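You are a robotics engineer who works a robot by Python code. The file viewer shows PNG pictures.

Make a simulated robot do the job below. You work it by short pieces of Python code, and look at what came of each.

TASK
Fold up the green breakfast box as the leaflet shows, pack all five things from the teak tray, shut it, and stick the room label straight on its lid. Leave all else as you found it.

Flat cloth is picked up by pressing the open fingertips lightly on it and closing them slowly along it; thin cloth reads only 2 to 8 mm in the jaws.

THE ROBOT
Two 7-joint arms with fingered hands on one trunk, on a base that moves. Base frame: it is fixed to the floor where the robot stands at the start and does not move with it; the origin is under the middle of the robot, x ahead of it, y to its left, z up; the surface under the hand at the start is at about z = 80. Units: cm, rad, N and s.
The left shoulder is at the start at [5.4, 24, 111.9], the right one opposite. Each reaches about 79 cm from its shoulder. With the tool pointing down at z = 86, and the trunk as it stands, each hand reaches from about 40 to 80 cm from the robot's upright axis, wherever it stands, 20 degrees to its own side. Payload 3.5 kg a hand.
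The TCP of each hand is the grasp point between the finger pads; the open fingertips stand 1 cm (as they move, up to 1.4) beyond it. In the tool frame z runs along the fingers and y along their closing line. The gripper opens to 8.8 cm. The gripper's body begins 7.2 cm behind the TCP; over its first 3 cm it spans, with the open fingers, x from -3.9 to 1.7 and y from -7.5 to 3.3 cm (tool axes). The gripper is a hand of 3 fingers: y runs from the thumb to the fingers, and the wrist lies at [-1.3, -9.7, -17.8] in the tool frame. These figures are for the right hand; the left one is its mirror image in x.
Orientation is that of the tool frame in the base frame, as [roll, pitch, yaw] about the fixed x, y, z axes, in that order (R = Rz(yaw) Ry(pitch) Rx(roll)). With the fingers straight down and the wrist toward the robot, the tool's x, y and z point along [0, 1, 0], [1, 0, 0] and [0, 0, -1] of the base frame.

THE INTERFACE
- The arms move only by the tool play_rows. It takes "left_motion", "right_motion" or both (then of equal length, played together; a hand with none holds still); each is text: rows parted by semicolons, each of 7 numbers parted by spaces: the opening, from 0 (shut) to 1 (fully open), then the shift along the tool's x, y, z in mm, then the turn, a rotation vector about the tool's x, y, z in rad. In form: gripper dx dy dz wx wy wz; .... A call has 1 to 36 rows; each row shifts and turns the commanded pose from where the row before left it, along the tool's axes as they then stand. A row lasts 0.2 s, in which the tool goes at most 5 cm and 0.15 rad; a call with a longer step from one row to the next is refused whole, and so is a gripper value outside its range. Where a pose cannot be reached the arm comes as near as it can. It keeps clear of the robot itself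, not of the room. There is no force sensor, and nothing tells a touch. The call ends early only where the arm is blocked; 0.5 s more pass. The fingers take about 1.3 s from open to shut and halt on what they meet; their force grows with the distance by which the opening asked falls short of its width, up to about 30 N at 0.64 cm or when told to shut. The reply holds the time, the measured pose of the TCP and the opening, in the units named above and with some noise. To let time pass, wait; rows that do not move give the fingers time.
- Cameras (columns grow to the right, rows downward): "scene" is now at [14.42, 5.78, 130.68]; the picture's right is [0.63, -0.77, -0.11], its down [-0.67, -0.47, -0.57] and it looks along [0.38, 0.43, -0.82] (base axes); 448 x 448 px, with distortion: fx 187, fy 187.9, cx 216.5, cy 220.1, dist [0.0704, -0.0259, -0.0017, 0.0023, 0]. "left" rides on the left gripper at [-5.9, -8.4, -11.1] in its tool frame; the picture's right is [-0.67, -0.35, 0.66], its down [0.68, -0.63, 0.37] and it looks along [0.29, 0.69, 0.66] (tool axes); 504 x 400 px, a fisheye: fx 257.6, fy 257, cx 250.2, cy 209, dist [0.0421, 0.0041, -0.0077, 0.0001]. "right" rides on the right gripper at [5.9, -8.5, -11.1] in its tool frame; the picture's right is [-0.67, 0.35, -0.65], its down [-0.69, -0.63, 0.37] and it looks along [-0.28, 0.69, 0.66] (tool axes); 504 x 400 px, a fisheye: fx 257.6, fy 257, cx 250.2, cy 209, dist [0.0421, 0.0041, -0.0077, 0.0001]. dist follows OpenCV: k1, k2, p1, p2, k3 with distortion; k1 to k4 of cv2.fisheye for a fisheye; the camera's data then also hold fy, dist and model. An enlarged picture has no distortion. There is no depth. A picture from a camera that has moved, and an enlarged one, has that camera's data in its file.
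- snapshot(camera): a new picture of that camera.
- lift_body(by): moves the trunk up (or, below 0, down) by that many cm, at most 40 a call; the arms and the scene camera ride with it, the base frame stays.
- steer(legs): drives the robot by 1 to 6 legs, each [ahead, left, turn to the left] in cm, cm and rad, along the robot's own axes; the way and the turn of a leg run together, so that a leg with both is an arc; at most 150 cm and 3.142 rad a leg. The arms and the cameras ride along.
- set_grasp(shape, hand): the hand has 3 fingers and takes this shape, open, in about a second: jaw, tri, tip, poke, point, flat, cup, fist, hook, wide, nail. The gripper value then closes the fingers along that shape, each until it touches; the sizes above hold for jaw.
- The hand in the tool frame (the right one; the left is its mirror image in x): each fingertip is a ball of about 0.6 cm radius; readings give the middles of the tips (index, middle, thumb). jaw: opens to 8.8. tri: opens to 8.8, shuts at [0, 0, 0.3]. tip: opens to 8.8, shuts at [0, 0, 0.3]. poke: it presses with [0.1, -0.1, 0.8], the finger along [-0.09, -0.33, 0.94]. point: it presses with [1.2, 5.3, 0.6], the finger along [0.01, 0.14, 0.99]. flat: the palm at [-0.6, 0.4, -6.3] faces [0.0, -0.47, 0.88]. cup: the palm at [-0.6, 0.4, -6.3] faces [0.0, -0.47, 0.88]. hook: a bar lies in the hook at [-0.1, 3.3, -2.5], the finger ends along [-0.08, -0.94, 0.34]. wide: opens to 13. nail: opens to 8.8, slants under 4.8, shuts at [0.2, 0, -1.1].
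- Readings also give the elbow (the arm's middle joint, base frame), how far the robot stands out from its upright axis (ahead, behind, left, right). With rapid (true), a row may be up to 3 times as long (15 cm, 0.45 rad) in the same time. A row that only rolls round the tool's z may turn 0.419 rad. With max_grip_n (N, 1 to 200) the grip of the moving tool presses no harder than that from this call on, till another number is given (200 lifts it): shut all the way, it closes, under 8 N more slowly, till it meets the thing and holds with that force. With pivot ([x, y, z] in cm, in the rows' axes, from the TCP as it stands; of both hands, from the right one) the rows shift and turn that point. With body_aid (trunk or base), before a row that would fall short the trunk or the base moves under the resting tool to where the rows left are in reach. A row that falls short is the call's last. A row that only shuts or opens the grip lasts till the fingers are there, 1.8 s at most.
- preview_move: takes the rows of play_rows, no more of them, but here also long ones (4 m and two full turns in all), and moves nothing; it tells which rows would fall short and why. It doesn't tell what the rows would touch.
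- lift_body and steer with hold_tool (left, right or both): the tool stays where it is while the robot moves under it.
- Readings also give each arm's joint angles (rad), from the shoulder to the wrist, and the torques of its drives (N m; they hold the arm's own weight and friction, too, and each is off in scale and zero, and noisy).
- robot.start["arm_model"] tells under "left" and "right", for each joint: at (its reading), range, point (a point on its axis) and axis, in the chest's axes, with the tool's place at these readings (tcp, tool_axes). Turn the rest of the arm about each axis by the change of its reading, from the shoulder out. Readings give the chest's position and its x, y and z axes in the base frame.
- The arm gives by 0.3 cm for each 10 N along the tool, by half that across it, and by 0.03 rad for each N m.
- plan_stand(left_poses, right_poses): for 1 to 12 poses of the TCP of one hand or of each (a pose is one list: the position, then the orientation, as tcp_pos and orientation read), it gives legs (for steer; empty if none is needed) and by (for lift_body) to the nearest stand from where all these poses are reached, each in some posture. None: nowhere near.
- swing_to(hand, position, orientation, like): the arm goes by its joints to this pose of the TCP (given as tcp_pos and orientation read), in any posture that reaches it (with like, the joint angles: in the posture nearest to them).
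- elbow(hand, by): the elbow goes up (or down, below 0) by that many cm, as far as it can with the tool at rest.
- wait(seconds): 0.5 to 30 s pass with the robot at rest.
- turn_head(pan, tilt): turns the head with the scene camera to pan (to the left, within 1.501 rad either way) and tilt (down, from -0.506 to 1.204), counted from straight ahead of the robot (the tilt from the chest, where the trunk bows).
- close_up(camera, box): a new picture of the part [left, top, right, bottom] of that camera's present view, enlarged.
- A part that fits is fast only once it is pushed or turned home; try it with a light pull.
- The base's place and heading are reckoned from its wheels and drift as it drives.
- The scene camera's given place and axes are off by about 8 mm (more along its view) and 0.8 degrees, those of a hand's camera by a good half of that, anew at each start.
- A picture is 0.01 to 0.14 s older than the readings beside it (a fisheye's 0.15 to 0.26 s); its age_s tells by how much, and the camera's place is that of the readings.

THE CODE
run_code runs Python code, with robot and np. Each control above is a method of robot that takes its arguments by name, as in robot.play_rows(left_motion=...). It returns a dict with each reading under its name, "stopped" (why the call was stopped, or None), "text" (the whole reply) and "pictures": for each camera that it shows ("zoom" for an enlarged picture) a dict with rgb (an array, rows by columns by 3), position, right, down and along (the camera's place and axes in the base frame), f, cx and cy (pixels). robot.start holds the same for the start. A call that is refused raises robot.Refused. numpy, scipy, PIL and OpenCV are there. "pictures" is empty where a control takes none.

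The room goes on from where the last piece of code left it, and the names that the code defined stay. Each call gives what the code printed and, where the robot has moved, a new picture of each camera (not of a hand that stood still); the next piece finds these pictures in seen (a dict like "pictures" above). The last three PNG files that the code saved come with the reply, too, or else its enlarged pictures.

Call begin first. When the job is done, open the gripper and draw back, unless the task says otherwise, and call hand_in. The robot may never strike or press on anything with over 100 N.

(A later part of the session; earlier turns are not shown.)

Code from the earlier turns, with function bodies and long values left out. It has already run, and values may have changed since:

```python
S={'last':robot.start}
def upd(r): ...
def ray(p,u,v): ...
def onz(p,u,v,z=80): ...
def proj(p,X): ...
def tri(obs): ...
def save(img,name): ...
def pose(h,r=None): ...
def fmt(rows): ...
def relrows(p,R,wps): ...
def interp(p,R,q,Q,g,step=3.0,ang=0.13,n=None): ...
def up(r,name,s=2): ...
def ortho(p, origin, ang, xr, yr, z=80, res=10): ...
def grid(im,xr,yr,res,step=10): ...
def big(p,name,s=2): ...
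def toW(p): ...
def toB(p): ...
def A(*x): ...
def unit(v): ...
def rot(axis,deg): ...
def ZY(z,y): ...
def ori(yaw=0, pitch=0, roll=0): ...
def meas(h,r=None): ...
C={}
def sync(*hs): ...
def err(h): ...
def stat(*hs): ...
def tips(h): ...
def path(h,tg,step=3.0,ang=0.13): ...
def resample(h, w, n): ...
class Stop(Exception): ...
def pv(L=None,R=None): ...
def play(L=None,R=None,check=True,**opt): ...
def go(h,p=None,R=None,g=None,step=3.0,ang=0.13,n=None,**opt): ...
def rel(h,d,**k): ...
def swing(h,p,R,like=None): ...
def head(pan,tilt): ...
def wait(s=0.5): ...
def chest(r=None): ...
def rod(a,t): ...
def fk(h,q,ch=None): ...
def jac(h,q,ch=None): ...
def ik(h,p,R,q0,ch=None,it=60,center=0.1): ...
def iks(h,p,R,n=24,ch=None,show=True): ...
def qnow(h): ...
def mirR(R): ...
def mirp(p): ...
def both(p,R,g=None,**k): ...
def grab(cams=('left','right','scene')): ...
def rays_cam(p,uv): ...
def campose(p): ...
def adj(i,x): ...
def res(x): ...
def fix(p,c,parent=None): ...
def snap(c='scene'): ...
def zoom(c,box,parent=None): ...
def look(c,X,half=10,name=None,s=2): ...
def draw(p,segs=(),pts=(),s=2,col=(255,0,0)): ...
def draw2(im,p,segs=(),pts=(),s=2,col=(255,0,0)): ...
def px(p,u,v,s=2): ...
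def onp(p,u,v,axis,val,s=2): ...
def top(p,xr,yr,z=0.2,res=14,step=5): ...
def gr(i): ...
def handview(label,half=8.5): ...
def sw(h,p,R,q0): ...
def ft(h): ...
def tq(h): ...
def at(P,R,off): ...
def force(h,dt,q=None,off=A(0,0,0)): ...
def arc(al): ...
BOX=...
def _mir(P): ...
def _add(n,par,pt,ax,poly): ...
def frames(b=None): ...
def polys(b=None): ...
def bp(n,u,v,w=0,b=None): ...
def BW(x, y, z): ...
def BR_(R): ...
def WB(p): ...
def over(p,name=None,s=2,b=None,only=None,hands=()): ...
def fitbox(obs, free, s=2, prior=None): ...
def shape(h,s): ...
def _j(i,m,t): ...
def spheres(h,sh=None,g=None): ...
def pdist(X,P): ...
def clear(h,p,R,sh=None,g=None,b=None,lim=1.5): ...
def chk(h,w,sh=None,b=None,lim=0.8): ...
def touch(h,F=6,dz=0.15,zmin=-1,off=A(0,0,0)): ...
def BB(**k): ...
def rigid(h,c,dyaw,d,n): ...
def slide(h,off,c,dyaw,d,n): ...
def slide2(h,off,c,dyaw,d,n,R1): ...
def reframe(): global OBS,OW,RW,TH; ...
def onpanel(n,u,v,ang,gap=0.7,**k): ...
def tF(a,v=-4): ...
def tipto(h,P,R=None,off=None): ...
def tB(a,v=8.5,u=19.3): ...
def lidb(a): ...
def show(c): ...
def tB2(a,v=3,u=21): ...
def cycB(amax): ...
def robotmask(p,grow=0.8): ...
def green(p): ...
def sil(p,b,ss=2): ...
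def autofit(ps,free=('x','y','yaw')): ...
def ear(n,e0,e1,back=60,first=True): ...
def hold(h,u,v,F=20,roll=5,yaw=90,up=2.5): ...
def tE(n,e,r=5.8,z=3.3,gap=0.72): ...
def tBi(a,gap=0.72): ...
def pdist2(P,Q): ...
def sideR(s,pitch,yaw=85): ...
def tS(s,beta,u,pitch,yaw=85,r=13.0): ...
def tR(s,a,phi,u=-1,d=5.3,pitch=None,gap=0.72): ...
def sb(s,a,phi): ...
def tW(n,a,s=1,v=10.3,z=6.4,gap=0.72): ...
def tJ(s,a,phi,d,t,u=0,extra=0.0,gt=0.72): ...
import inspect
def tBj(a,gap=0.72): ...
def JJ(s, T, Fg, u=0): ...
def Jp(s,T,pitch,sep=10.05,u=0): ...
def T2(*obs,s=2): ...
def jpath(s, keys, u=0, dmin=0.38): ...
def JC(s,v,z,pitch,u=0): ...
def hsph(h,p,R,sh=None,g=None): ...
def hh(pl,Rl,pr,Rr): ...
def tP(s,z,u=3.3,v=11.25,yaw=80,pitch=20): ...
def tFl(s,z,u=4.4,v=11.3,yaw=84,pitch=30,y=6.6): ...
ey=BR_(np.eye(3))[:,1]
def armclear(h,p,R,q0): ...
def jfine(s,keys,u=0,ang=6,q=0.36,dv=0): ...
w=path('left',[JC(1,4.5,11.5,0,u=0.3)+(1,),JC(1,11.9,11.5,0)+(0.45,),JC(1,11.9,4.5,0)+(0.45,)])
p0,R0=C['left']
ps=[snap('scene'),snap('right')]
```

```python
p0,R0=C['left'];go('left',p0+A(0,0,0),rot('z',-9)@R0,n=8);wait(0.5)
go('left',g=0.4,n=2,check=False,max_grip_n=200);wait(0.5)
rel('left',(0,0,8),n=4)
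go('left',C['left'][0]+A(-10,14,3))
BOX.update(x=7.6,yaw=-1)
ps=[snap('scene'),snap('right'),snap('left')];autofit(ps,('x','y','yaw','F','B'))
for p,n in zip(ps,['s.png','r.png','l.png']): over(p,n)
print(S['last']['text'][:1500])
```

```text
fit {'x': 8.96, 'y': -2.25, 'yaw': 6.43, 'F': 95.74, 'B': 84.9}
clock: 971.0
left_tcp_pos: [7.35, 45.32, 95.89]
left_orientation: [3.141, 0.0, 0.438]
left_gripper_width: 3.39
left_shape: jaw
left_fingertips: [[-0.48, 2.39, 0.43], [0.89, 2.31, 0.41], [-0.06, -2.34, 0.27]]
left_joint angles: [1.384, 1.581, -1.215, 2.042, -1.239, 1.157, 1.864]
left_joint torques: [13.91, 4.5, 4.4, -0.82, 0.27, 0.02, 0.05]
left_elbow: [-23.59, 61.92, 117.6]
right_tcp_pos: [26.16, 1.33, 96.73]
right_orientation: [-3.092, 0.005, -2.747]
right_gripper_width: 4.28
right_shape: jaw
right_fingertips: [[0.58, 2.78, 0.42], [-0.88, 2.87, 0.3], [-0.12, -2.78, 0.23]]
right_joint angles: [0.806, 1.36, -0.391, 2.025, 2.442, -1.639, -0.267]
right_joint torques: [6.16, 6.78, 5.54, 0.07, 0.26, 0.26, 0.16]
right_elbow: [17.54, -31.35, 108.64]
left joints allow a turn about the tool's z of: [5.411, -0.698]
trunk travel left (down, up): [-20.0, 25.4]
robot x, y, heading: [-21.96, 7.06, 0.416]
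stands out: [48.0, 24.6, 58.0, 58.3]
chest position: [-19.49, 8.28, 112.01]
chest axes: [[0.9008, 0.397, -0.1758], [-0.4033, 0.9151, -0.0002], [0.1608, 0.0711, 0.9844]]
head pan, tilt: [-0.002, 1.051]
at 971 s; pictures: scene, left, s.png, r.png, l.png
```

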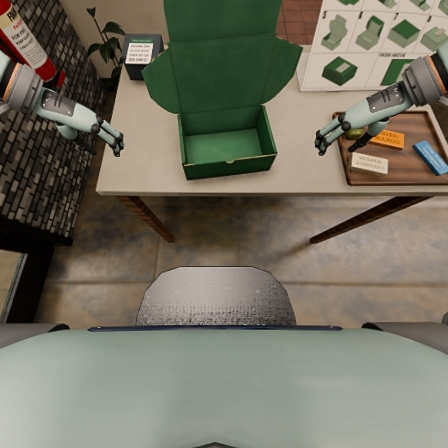

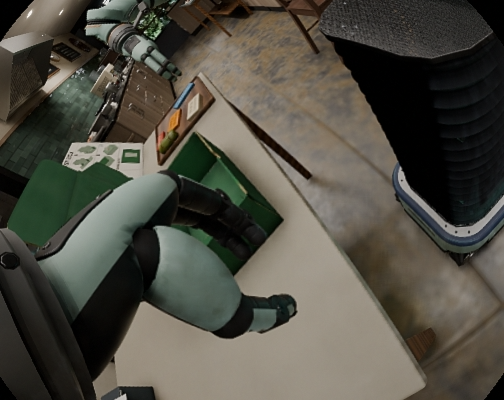

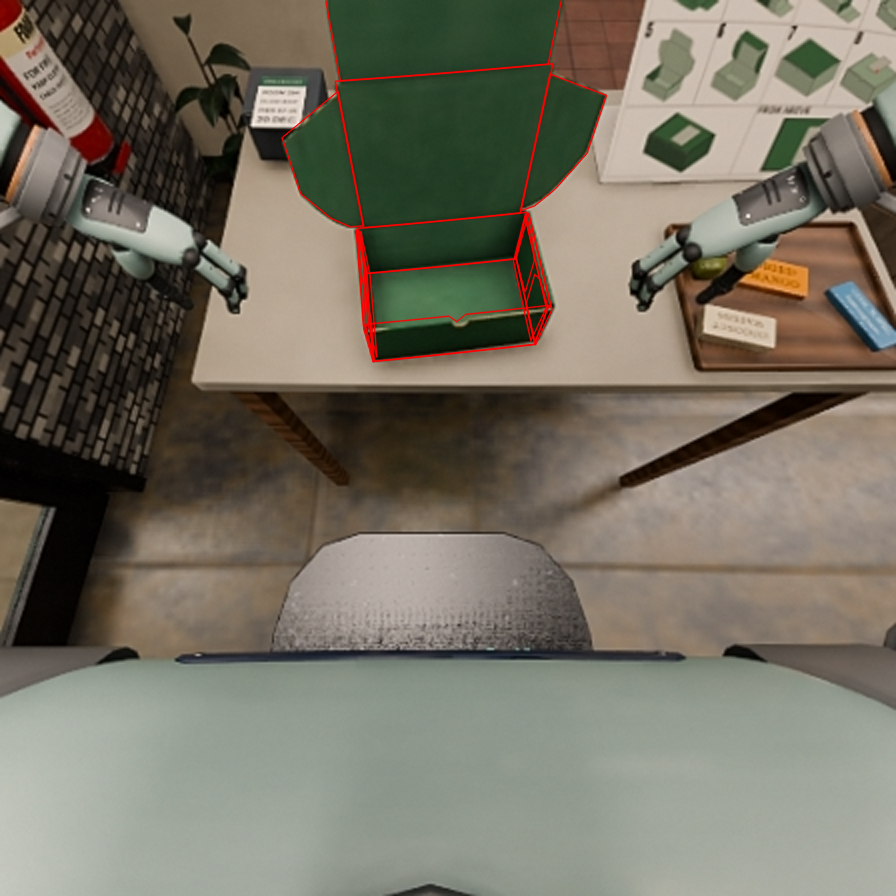

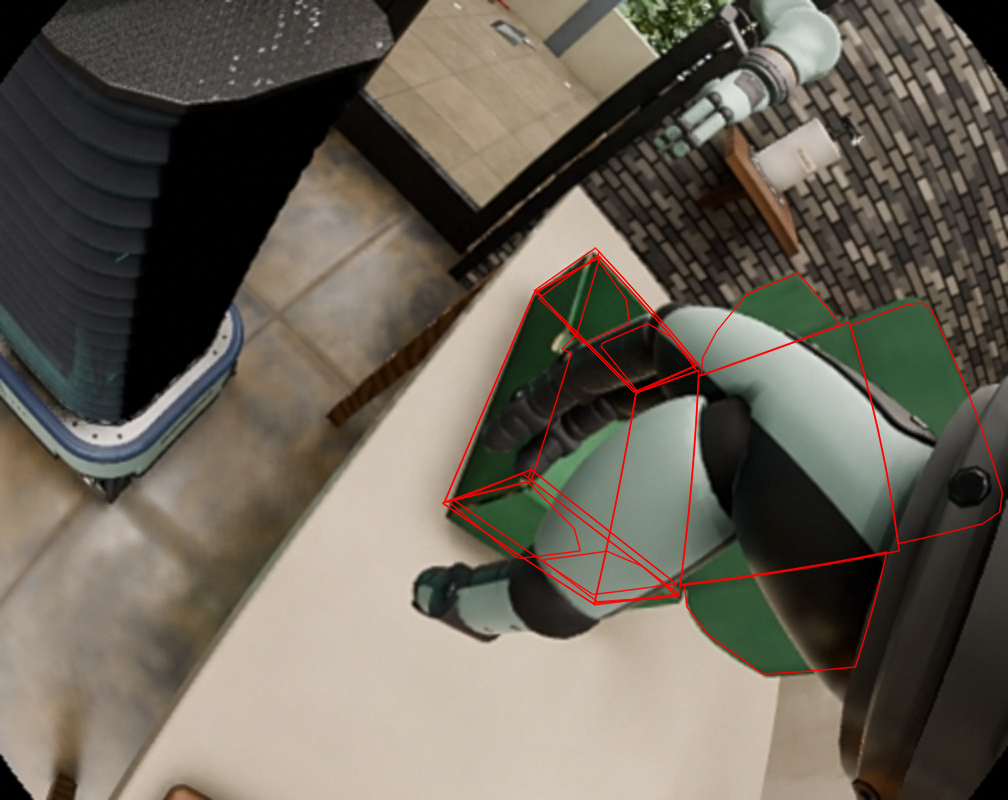

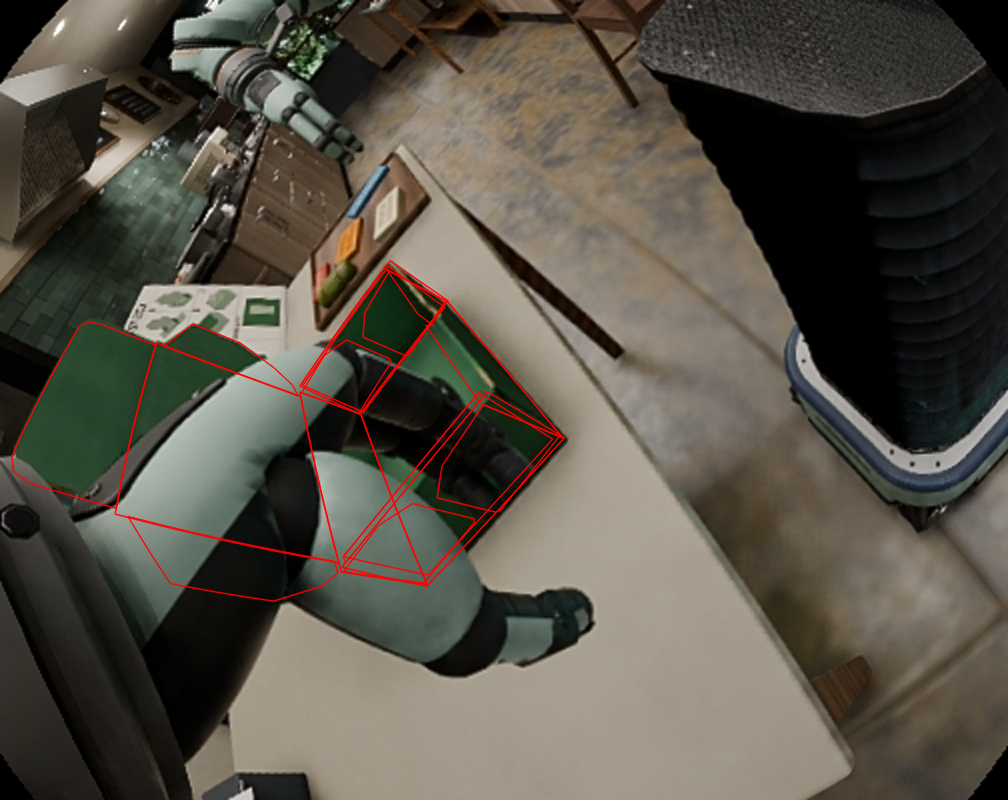

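```python
BOX.update(x=9.5,y=-2.2,yaw=6.7,F=87.7,B=87.4)
Rr_=rot('z',-10)@JC(-1,12,4,0)[1]
w=path('right',[(BW(-2,-12.1,12),Rr_,0.45),(BW(-2,-12.1,5),Rr_,0.45)]);chk('right',w,lim=0.6);play(R=w)
go('right',g=0.0,n=1,check=False,max_grip_n=6);wait(0.5)
print([WB(t).round(2) for t in tips('right')])
rel('right',(-2.4,0,0),n=6);wait(0.5)
go('right',g=0.4,n=2,check=False,max_grip_n=200);wait(0.5)
rel('right',(0,0,8),n=4)
go('right',C['right'][0]+A(-8,-10,3))
BOX.update(x=8.6,yaw=0)
ps=[snap('scene'),snap('right'),snap('left')];autofit(ps,('x','y','yaw'))
for p,n in zip(ps,['s.png','r.png']): over(p,n)
```

```text
clear right {}
[array([ -2.16, -11.4 ,   4.32]), array([ -0.67, -11.34,   4.3 ]), array([ -1.97, -13.07,   4.47])]
fit {'x': 8.19, 'y': -2.39, 'yaw': 2.66}
at 983 s; pictures: scene, right, s.png, r.png
```

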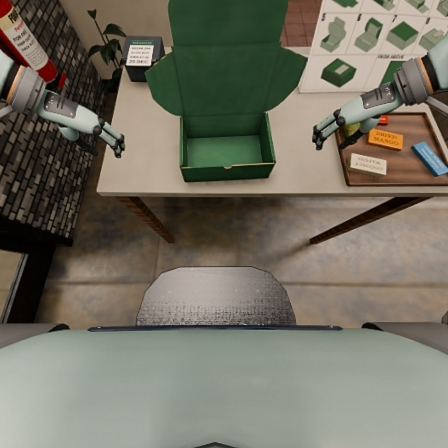

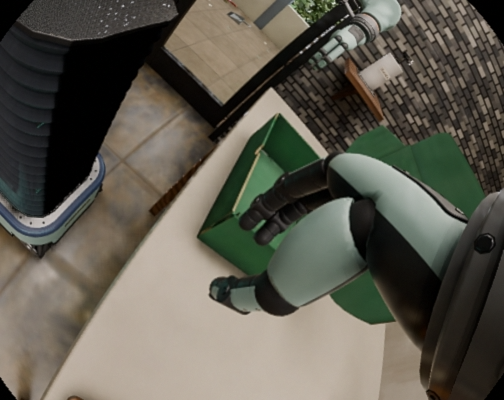

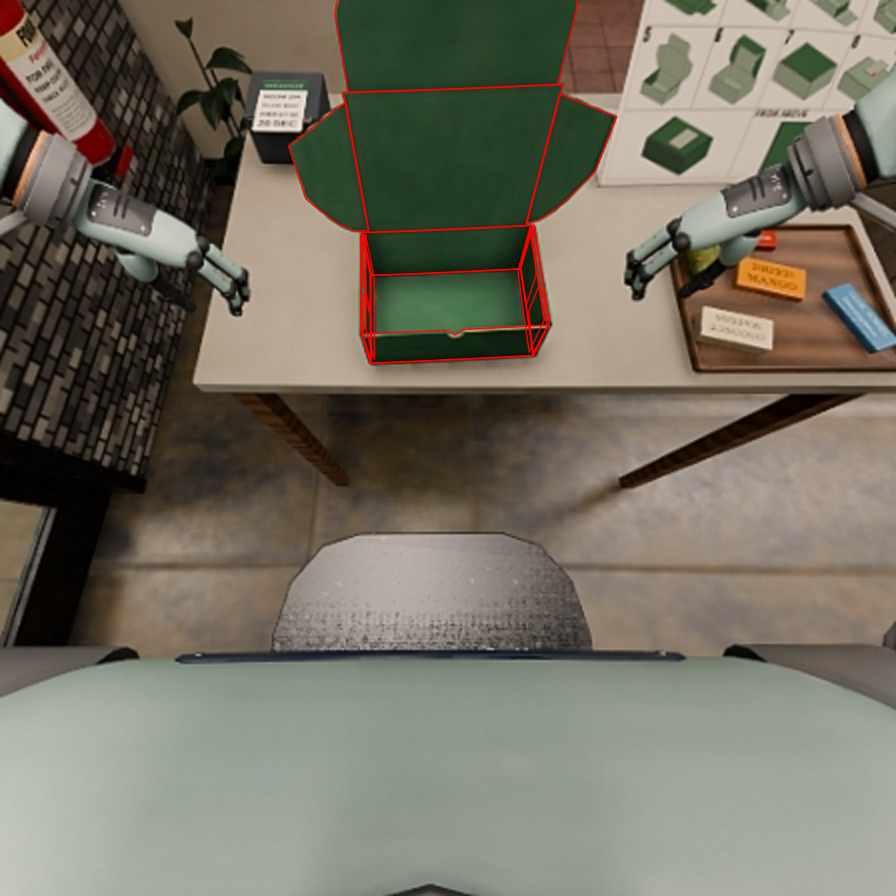

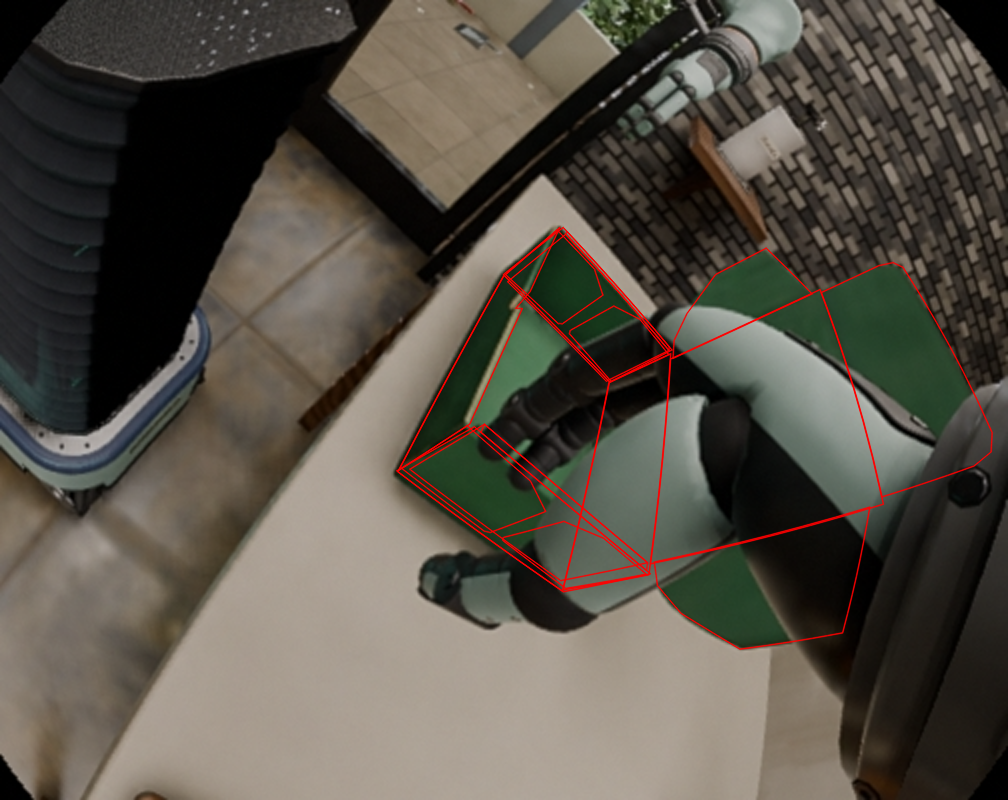

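```python
w=path('right',[(A(-4,-40,16),ori(35,5),1),(A(-1,-56,14),ori(-5,0),1)]);play(R=w)
head(-0.62,0.85)
pa=snap('scene');pb=snap('right');big(pb,'r.png')
za=look('scene',A(11,-52,1),20,name='s1.png')
stat('right')
```

```text
right p [ -0.86 -56.3   13.79] z [-0.  0. -1.] y [ 1.   -0.09 -0.  ] err [ 0.14 -0.3  -0.21] [ 0.17  0.02 -0.16] w 8.14 
    q [-0.35  1.57  0.47  1.68  1.81 -1.04  0.4 ] elb [-39.02 -53.9   32.53]
at 989 s; pictures: scene, right, r.png, s1.png
```

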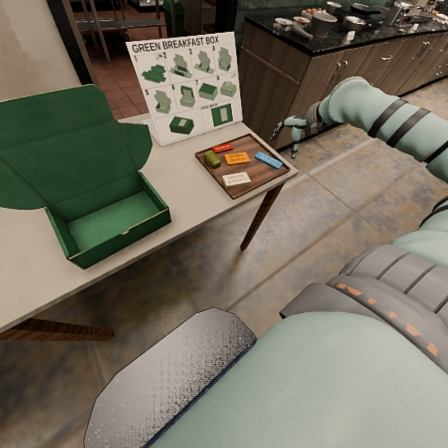

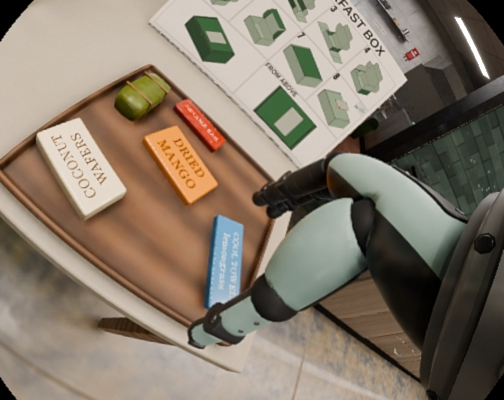

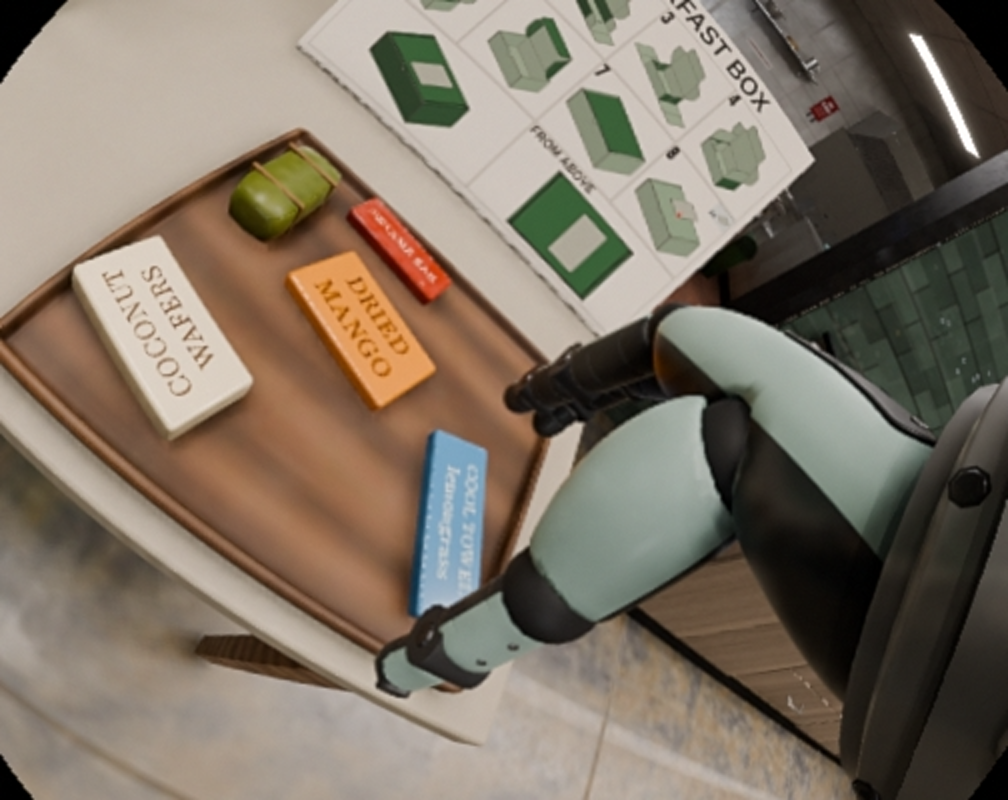

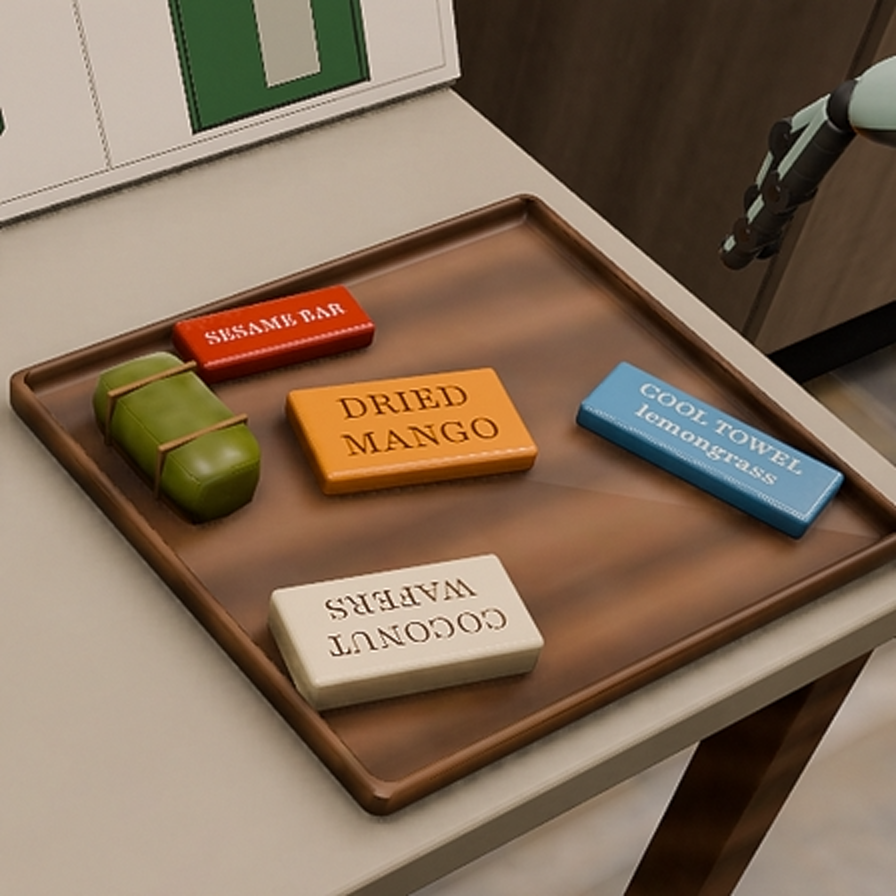

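```python
D={'waf':[((272,592),(160,237)),((497,554),(250,380)),((544,642),(172,428)),((315,686),(76,268))],
'man':[((288,393),(353,252)),((494,369),(435,367)),((537,447),(380,402)),((326,474),(291,272))],
'ses':[((174,322),(377,198)),((343,286),(450,282)),((375,323),(431,297)),((206,363),(353,208))],
'tow':[((580,405),(435,431)),((624,362),(487,449)),((803,524),(420,612))],
'par':[((112,396),(290,146)),((196,364),(338,184)),((246,418),(303,206)),((163,449),(254,163))],
'tray':[((14,375),(300,128)),((378,797),(-8,333))]}
for k,v in D.items():
    for a,b in v:
        X,e=T2((za,*a),(pb,*b));print(k,X.round(2),round(e[0],2))
t1_=top(pb,(-5,27),(-70,-35),2.2,0.04,5);t2_=top(za,(-5,27),(-70,-35),2.2,0.04,5)
print(type(t1_))
save(t1_,'t1.png');save(t2_,'t2.png')
zl=look('right',A(38,-50,12),16,name='leaf.png')
```

```text
waf [  7.05 -39.61   2.1 ] 0.16
waf [  4.08 -48.35   2.43] 0.14
waf [ -0.24 -47.08   2.19] 0.19
waf [  2.49 -38.2    2.04] 0.2
man [ 16.41 -47.44   1.61] 0.15
man [ 13.15 -56.01   1.99] 0.21
man [  8.42 -54.37   1.97] 0.16
man [ 11.6  -45.78   1.68] 0.14
ses [ 22.31 -45.71   1.7 ] 0.12
ses [ 20.77 -53.71   1.8 ] 0.13
ses [ 17.92 -53.24   1.97] 0.13
ses [ 19.32 -45.24   1.91] 0.16
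tow [  9.76 -58.18   1.57] 0.09
tow [ 10.86 -61.6    1.91] 0.23
tow [  0.05 -62.35   0.91] 0.17
par [ 18.06 -39.6    3.27] 0.14
par [ 18.09 -43.68   3.41] 0.25
par [ 14.42 -43.54   3.4 ] 0.22
par [ 14.39 -39.51   3.46] 0.17
tray [ 22.55 -37.86   1.65] 0.06
tray [ -2.35 -37.55   1.16] 0.2
<class 'numpy.ndarray'>
at 991 s; pictures: leaf.png
```

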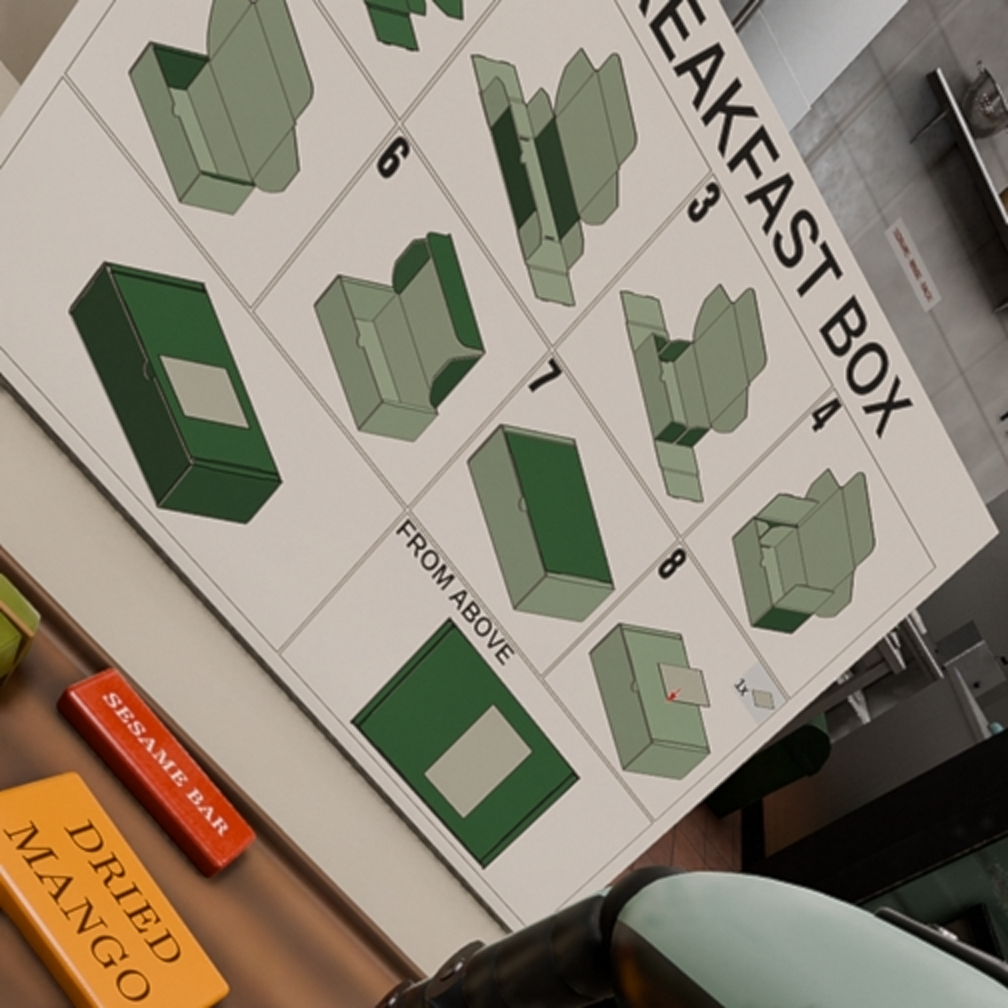

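```python
play(L=path('left',[(A(-16,30,18),ori(-60,10),0.5)]),R=path('right',[(A(-9,-39,14),ori(-5,0),1)]))
upd(robot.steer(legs=[[8,-17,0]]));sync()
head(-0.1,1.0)
print(S['last']['stopped']);stat();print(chest())
pa=snap('scene');pb=snap('right');pl_=snap('left')
autofit([pa,pl_],('x','y','yaw'))
over(pa,'s.png');big(pb,'r.png')
za=look('scene',A(11,-52,1),19,name='s1.png')
```

```text
None
left p [-8.01 12.73 18.36] z [ 0.09 -0.15 -0.99] y [ 0.49 -0.85  0.17] err [-0.    0.04 -0.04] [0. 0. 0.] w 4.18 
    q [-0.48  1.24  0.81  2.46 -1.55  1.32  2.23] elb [-38.33  36.01  26.88]
right p [ -0.72 -56.14  14.  ] z [-0. -0. -1.] y [ 1.   -0.09 -0.  ] err [ 0.01  0.05 -0.01] [-0.11  0.01 -0.  ] w 8.14 
    q [-0.58  1.46  0.68  2.41  1.44 -1.27  1.18] elb [-35.79 -70.43  32.34]
(array([-34.56, -16.67,  32.73]), array([[ 0.99,  0.  ,  0.16],
       [-0.  ,  1.  , -0.  ],
       [-0.16,  0.  ,  0.99]]))
fit {'x': 8.01, 'y': -2.58, 'yaw': 3.0}
at 1003 s; pictures: scene, left, s.png, r.png, s1.png
```

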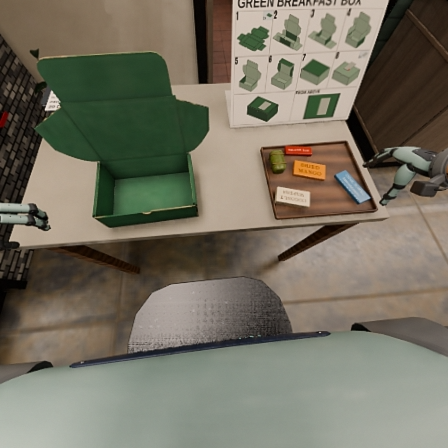

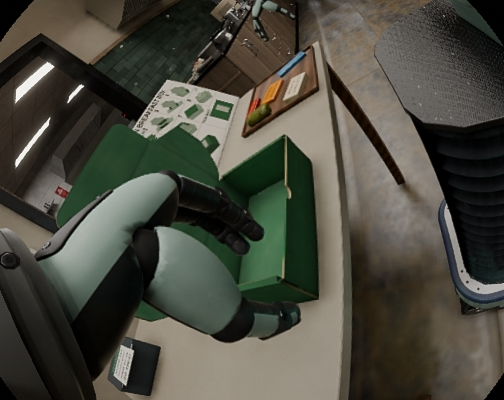

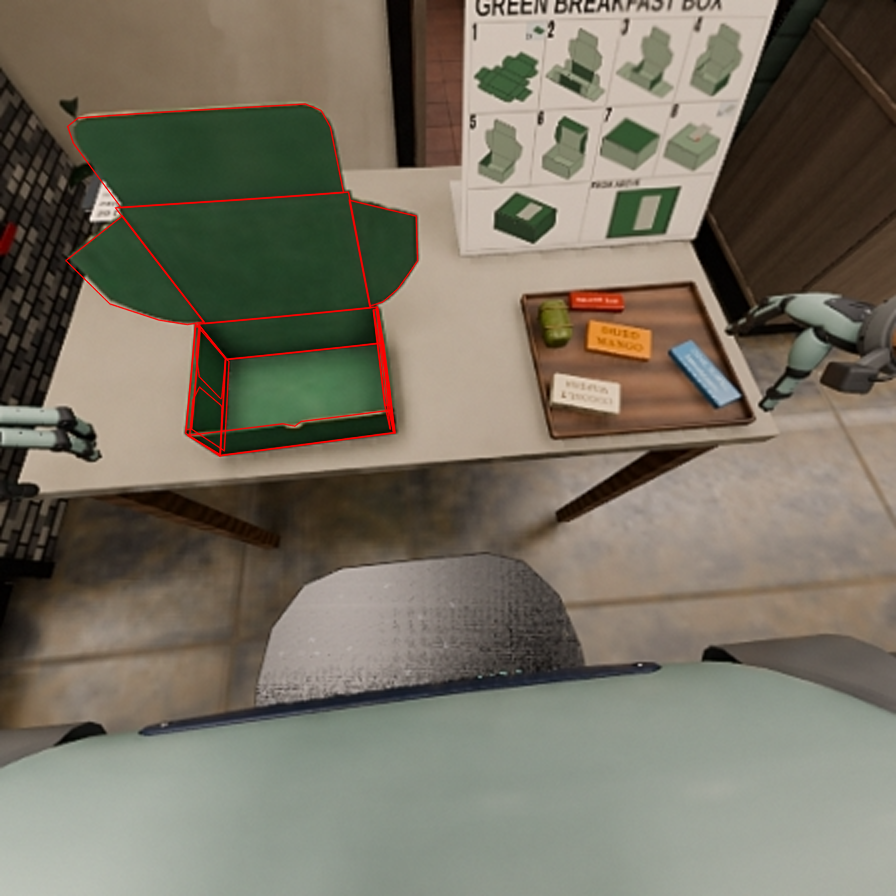

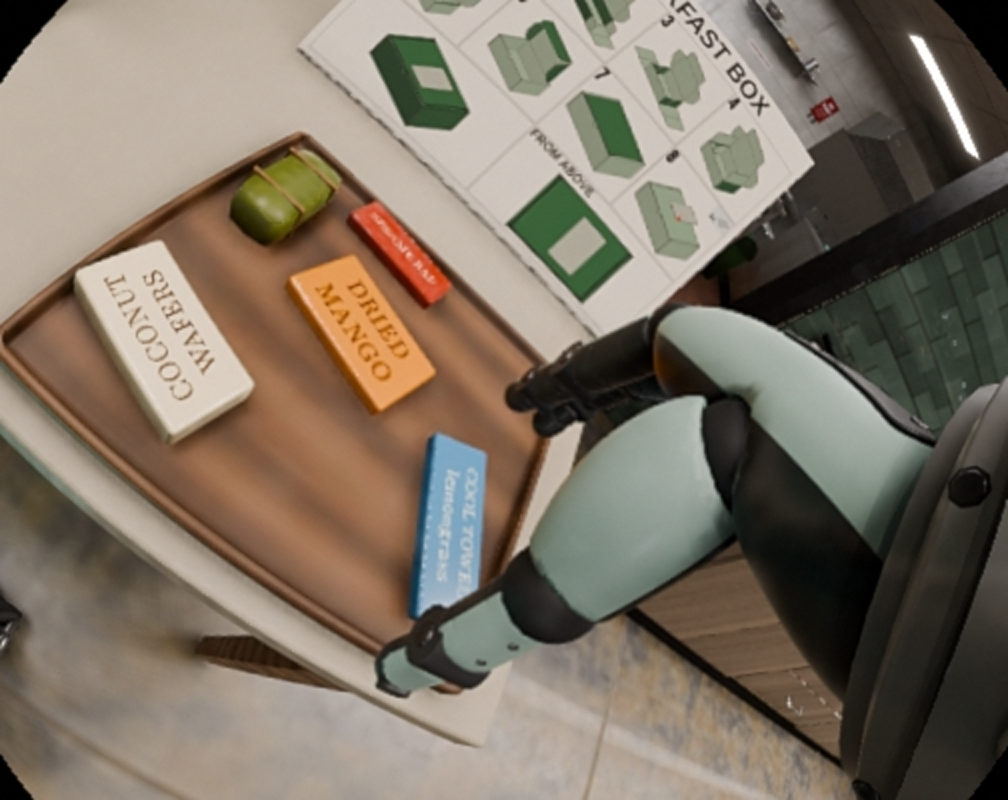

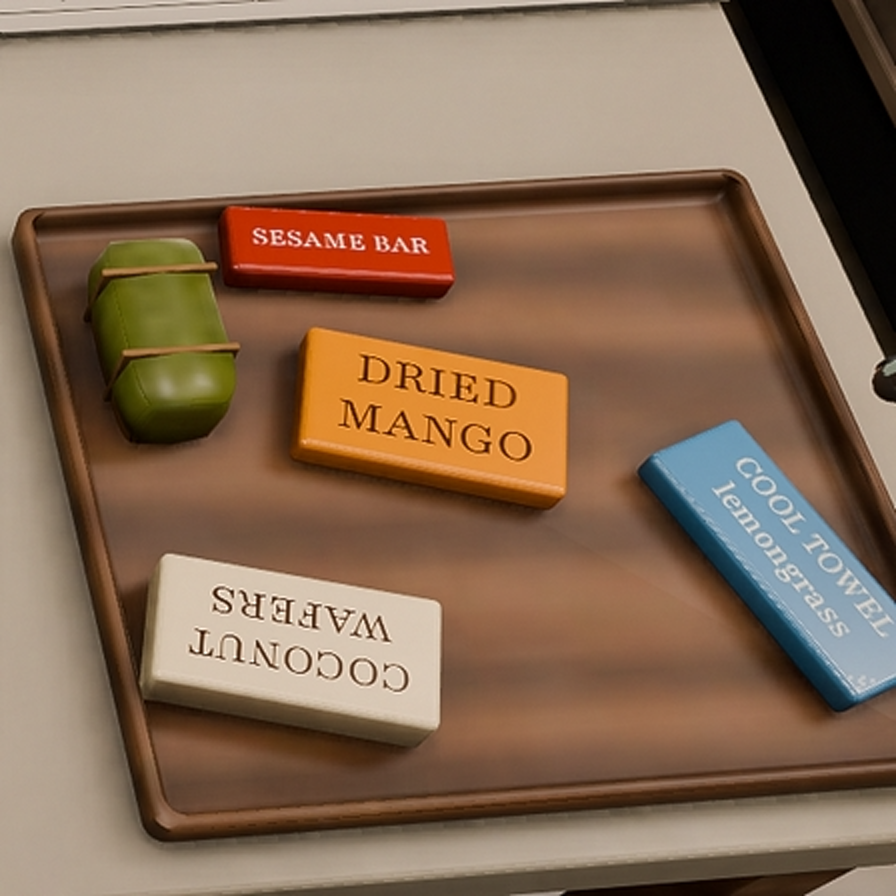

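```python
D={'waf':[((161,554),(161,241)),((442,599),(252,384)),((438,722),(173,432)),((146,676),(78,272))],
'man':[((309,327),(354,256)),((569,372),(434,371)),((564,491),(380,405)),((298,440),(292,276))],
'ses':[((224,207),(378,202)),((446,217),(450,286)),((454,279),(432,301)),((232,269),(355,212))],
'tow':[((650,454),(435,435)),((735,420),(487,452)),((853,702),(421,617))],
'par':[((104,272),(291,149)),((214,267),(339,187)),((239,347),(304,210)),((123,352),(255,167))],
'tray':[((18,212),(300,132))]}
XX={}
for k,v in D.items():
    XX[k]=[]
    for a,b in v:
        X,e=T2((za,*a),(pb,*b));print(k,X.round(2),round(e[0],2));XX[k].append(X)
for u,v in [(30,210),(380,188),(735,172),(860,450),(160,830),(700,783)]: print('rim',onp(za,u,v,2,1.5).round(2))
for k in ['waf','man','ses','par']:
    X=np.array(XX[k]);d=(X[1]-X[0]+X[2]-X[3])/2;e=(X[0]-X[3]+X[1]-X[2])/2
    print(k,X.mean(0).round(2),np.linalg.norm(d[:2]).round(2),np.linalg.norm(e[:2]).round(2),np.degrees(np.arctan2(d[1],d[0])).round(1),np.degrees(np.arctan2(e[1],e[0])).round(1))
```

```text
waf [  7.11 -39.7    2.05] 0.04
waf [  4.12 -48.5    2.59] 0.05
waf [ -0.24 -47.16   2.41] 0.0
waf [  2.64 -38.23   1.88] 0.07
man [ 16.55 -47.62   1.51] 0.02
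man [ 13.2  -56.15   2.07] 0.08
man [  8.37 -54.43   2.08] 0.04
man [ 11.65 -45.91   1.58] 0.06
ses [ 22.52 -45.89   1.47] 0.07
ses [ 20.86 -53.95   1.79] 0.08
ses [ 18.04 -53.47   1.84] 0.05
ses [ 19.49 -45.42   1.68] 0.17
tow [  9.83 -58.37   1.53] 0.08
tow [ 10.87 -61.7    1.98] 0.08
tow [ -0.08 -62.48   0.95] 0.06
par [ 18.2  -39.72   3.28] 0.0
par [ 18.16 -43.8    3.41] 0.16
par [ 14.4  -43.72   3.5 ] 0.06
par [ 14.59 -39.61   3.35] 0.01
tray [ 22.89 -37.9    1.34] 0.06
Traceback (most recent call last):
  File "code140", line 12, in <module>
    for u,v in [(30,210),(380,188),(735,172),(860,450),(160,830),(700,783)]: print('rim',onp(za,u,v,2,1.5).round(2))
                                                                                         ~~~^^^^^^^^^^^^^^
TypeError: index() argument 1 must be str, not int
at 1003 s; pictures: none, as the robot has not moved
```

```python
for u,v in [(30,210),(380,188),(735,172),(860,450),(160,830),(700,783)]: print('rim',np.round(onp(za,(u+.5)/2-.5,(v+.5)/2-.5,'z',1.4),2),np.round(onp(za,u,v,'z',1.4),2))
for k in ['waf','man','ses','par']:
    X=np.array(XX[k]);d=(X[1]-X[0]+X[2]-X[3])/2;e=(X[0]-X[3]+X[1]-X[2])/2
    print(k,X.mean(0).round(2),np.linalg.norm(d[:2]).round(2),np.linalg.norm(e[:2]).round(2),np.degrees(np.arctan2(d[1],d[0])).round(1),np.degrees(np.arctan2(e[1],e[0])).round(1))
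IT={'man':dict(c=(12.44,-51.03),yaw=-20.5,w=5.2,L=9.3,top=1.8),
'waf':dict(c=(3.4,-43.4),yaw=-18,w=4.9,L=9.4,top=2.3),
'ses':dict(c=(20.2,-49.7),yaw=-10.5,w=3.0,L=8.3,top=1.75),
'tow':dict(c=(5.6,-62.0),yaw=112,w=3.8,L=10.5,top=1.7),
'par':dict(c=(16.3,-41.7),yaw=90,w=4.0,L=8,top=3.4)}
q0=qnow('right')
for k,it in IT.items():
    for z in [1.5,12]:
        q,e1,e2,J=ik('right',A(*it['c'],z),ori(it['yaw'],0),q0);print(k,z,q.round(2),round(e1,1),round(e2,1))
for v in [3.8,-4]:
    for z in [1.3,13]:
        q,e1,e2,J=ik('right',BW(0.9,v,z),BR_(ori(90,0)),q0);print(v,z,q.round(2),round(e1,1),round(e2,1),clear('right',BW(0.9,v,z),BR_(ori(90,0)),sh='jaw',g=0.72,lim=1.0))
print([np.round(j['range'],2) for j in robot.start['arm_model']['right']['joints']] if 'joints' in robot.start['arm_model']['right'] else robot.start['arm_model']['right'].keys())
```

```text
rim [ 28.28 -38.81   1.4 ] [ 22.97 -38.39   1.4 ]
rim [ 28.28 -45.88   1.4 ] [ 22.92 -52.16   1.4 ]
rim [ 28.13 -53.1    1.4 ] [ 22.56 -66.35   1.4 ]
rim [ 20.98 -53.58   1.4 ] [  9.5  -66.25   1.4 ]
rim [ 13.47 -38.36   1.4 ] [ -2.76 -37.64   1.4 ]
rim [ 13.63 -48.42   1.4 ] [ -2.77 -55.82   1.4 ]
waf [  3.41 -43.4    2.23] 9.34 4.63 -108.3 -17.7
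man [ 12.44 -51.03   1.81] 9.15 5.16 -111.2 -19.4
ses [ 20.23 -49.68   1.7 ] 8.2 2.96 -100.9 -9.2
par [ 16.34 -41.71   3.38] 4.1 3.69 -91.6 -1.4
man 1.5 [ 0.49  1.15 -0.52  2.02  1.   -1.57  1.65] 0.0 0.5
man 12 [-0.81  2.41  0.62  2.02  1.27 -0.87  1.94] 0.0 0.2
waf 1.5 [ 0.3   0.96 -0.47  2.38  0.96 -1.98  1.87] 0.0 0.1
waf 12 [-0.79  2.4   0.73  2.42  1.22 -1.21  2.35] 0.0 0.1
ses 1.5 [-1.15  2.57  0.73  1.57  0.98 -0.49  1.92] 12.5 0.0
ses 12 [-0.99  2.57  0.76  1.66  1.46 -0.64  1.49] 0.3 0.0
tow 1.5 [ 0.61  1.22 -0.46  1.21  2.62 -2.12 -1.24] 0.0 0.2
tow 12 [ 0.78  1.46 -0.61  1.33  2.86 -2.17 -1.11] 1.8 0.0
par 1.5 [ 0.82  0.82 -0.45  1.32  2.12 -1.76 -0.68] 0.0 0.7
par 12 [-1.15  2.57  1.22  1.27  2.86 -1.21 -1.18] 17.0 0.0
3.8 1.3 [-1.11  2.57  0.98  1.8   0.52 -0.05  1.3 ] 59.6 0.0 {'base:idx': 0.3, 'base:mid': 0.2, 'base:thumb': 0.3, 'table:idx': 0.5, 'table:mid': 0.4, 'table:thumb': 0.5}
3.8 13 [-0.89  2.57  1.04  1.75 -0.3   0.27  2.1 ] 52.0 0.0 {}
-4 1.3 [-1.13  2.57  0.92  1.77  0.11  0.1   1.52] 49.4 0.0 {'base:idx': 0.3, 'base:mid': 0.2, 'base:thumb': 0.3, 'table:idx': 0.5, 'table:mid': 0.4, 'table:thumb': 0.5}
-4 13 [-1.    2.57  1.13  1.72 -0.62  0.44  2.17] 40.0 0.0 {}
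dict_keys(['at', 'range', 'point', 'axis', 'slides', 'tcp', 'tool_axes'])
at 1003 s; pictures: none, as the robot has not moved
```

```python
print(robot.start['arm_model']['right']['range'])
qg=A(0.9,0.75,-0.8,1.9,1.8,-1.4,-0.3)
for v in [3.8,-4]:
    for z in [1.3,13]:
        q,e1,e2,J=ik('right',BW(0.9,v,z),BR_(ori(90,0)),qg);print(v,z,q.round(2),round(e1,1),round(e2,1))
def gof(w): return float(np.clip(w/8.8,0,1))
it=IT['man'];Rk=ori(it['yaw'],0)
w=path('right',[(A(*it['c'],12),Rk,gof(it['w']+2.2)),(A(*it['c'],4.0),Rk,gof(it['w']+2.2))]);play(R=w);wait(0.5)
stat('right');print(tips('right').round(2))
pb=snap('right');over(pb,'r.png',only=[],hands=('right',))
za=look('scene',A(*it['c'],1),9,name='s1.png')
```

```text
[[-1.15192, 2.96706], [-0.40143, 2.56563], [-2.56563, 2.56563], [0.03491, 2.51327], [-2.86234, 2.86234], [-2.86234, 2.86234], [-3.00197, 3.00197]]
3.8 1.3 [ 1.29  0.09 -1.06  1.13  1.64 -1.2  -0.19] 0.0 0.5
3.8 13 [ 1.47  0.16 -0.96  1.27  1.79 -1.4   0.04] 0.0 0.6
-4 1.3 [ 1.15  0.29 -0.98  1.39  1.65 -1.31 -0.16] 0.0 0.7
-4 13 [ 1.36  0.38 -0.92  1.52  1.85 -1.47  0.06] 0.0 0.8
right p [ 12.77 -51.07   4.12] z [ 0.  0. -1.] y [ 0.94 -0.35  0.  ] err [ 0.33 -0.04  0.12] [ 0.16 -0.22 -0.01] w 7.55 
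    q [-1.08  2.53  0.66  1.93  0.93 -0.79  2.24] elb [-11.7  -60.24  44.25]
[[ 16.96 -52.13   3.68]
 [ 16.37 -53.4    3.92]
 [  8.79 -49.56   3.78]]
at 1008 s; pictures: scene, right, r.png, s1.png
```

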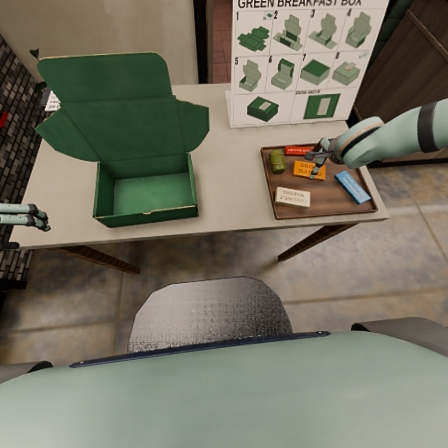

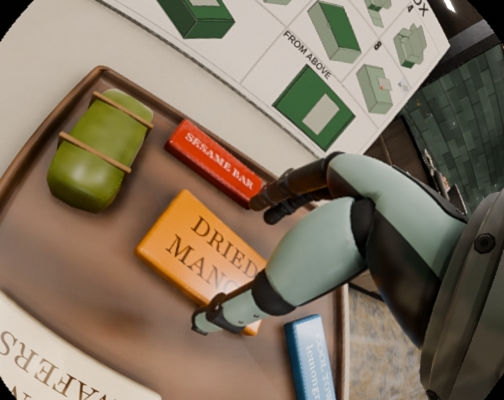

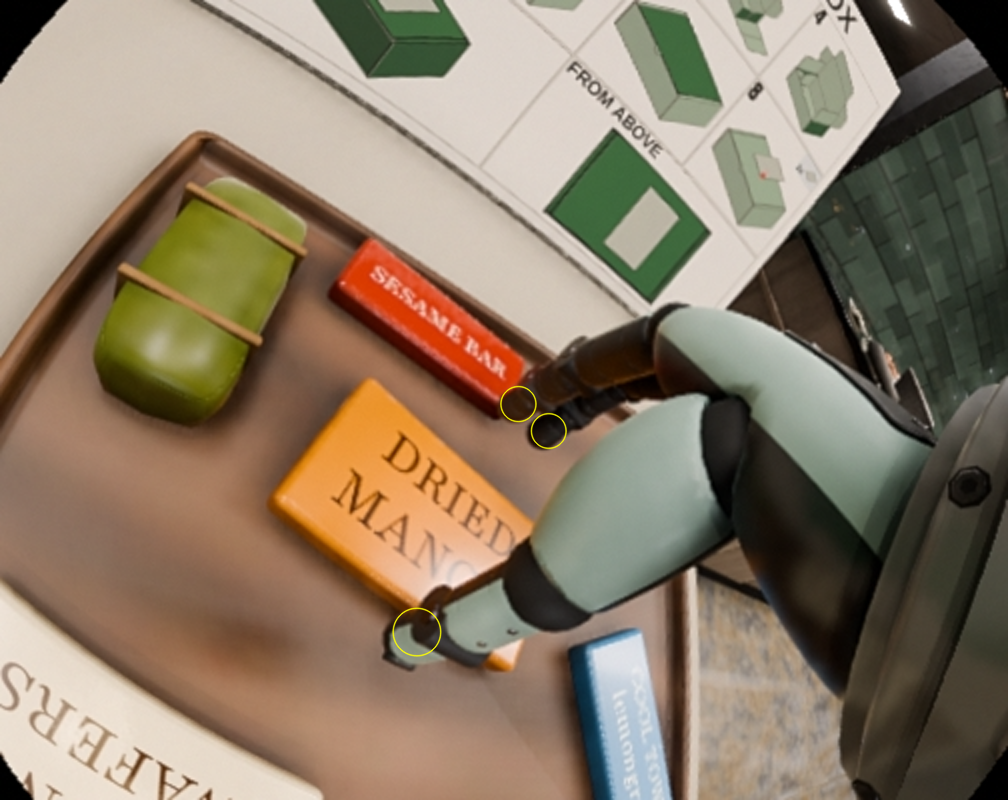

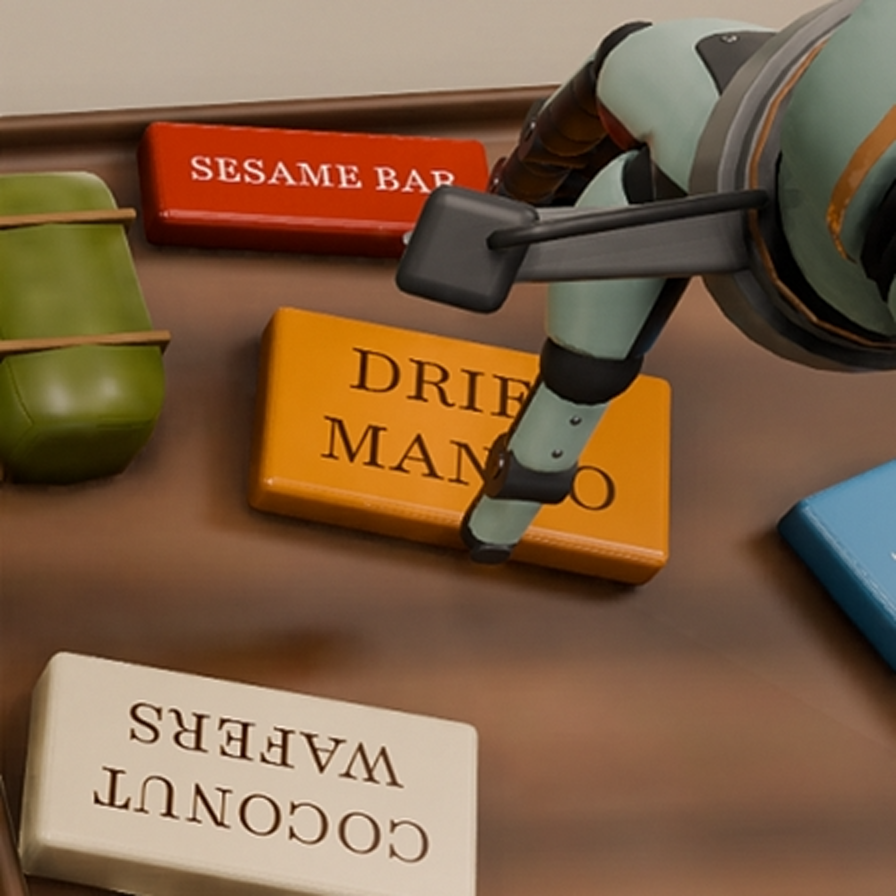

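```python
upd(robot.elbow(hand='right',by=-22));stat('right')
it=IT['man'];go('right',A(*it['c'],2.2)-err('right')[0]*A(1,1,0),Rk,gof(it['w']+1.8),n=3);t2=tq('right')
for z in np.arange(2.0,0.7,-0.15):
    p=C['right'][0].copy();p[2]=z;go('right',p,n=1,check=False)
    f=force('right',tq('right')-t2);print(round(z,2),f.round(1),tips('right')[:,2].round(2))
    if f[2]<-5: break
```

```text
right p [ 12.71 -51.03   4.09] z [ 0.  0. -1.] y [ 0.94 -0.35  0.  ] err [0.27 0.   0.09] [ 0.13 -0.15 -0.13] w 7.55 
    q [-1.16  2.5   0.75  1.92  0.95 -0.82  2.19] elb [-12.07 -60.73  43.21]
2.0 [ 1.4  0.5 -1.8] [1.6  1.66 1.68]
1.85 [ 3.2  0.2 -3.6] [1.41 1.46 1.47]
1.7 [ 2.9  0.4 -3.5] [1.23 1.29 1.31]
1.55 [ 1.5  0.9 -3.7] [1.19 1.25 1.25]
1.4 [ 2.6 -0.7 -7.2] [1.22 1.42 1.21]
at 1013 s; pictures: scene, right
```

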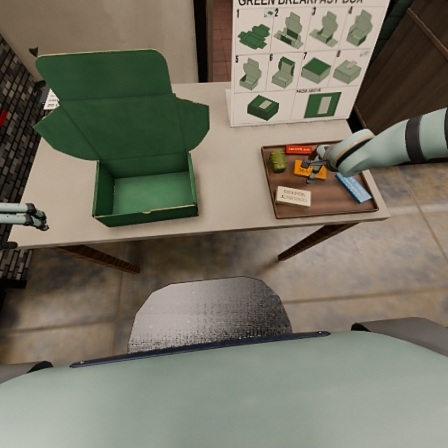

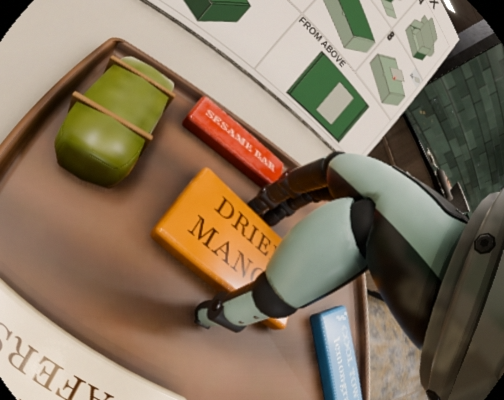

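```python
rel('right',(0,0,0.6),n=1,check=False);go('right',A(*it['c'],13),Rk)
q,e1,e2,J=ik('right',A(*it['c'],13),Rk,A(0.6,1.15,-0.6,2.02,1.0,-1.57,1.65));print(q.round(2),e1,e2,J.round(0))
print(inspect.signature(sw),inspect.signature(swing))
sw('right',A(*it['c'],13),Rk,A(0.6,1.15,-0.6,2.02,1.0,-1.57,1.65));stat('right')
```

```text
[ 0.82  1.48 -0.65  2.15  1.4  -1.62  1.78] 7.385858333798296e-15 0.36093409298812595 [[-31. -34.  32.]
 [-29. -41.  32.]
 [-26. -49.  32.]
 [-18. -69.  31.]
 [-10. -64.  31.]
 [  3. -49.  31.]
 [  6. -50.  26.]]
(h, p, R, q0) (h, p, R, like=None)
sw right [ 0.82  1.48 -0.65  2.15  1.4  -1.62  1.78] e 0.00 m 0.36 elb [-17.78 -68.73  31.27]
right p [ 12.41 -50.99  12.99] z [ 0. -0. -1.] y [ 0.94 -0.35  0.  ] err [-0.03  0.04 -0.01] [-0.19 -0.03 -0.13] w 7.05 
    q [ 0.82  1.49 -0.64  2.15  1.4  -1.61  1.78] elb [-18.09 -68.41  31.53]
at 1017 s; pictures: scene, right
```

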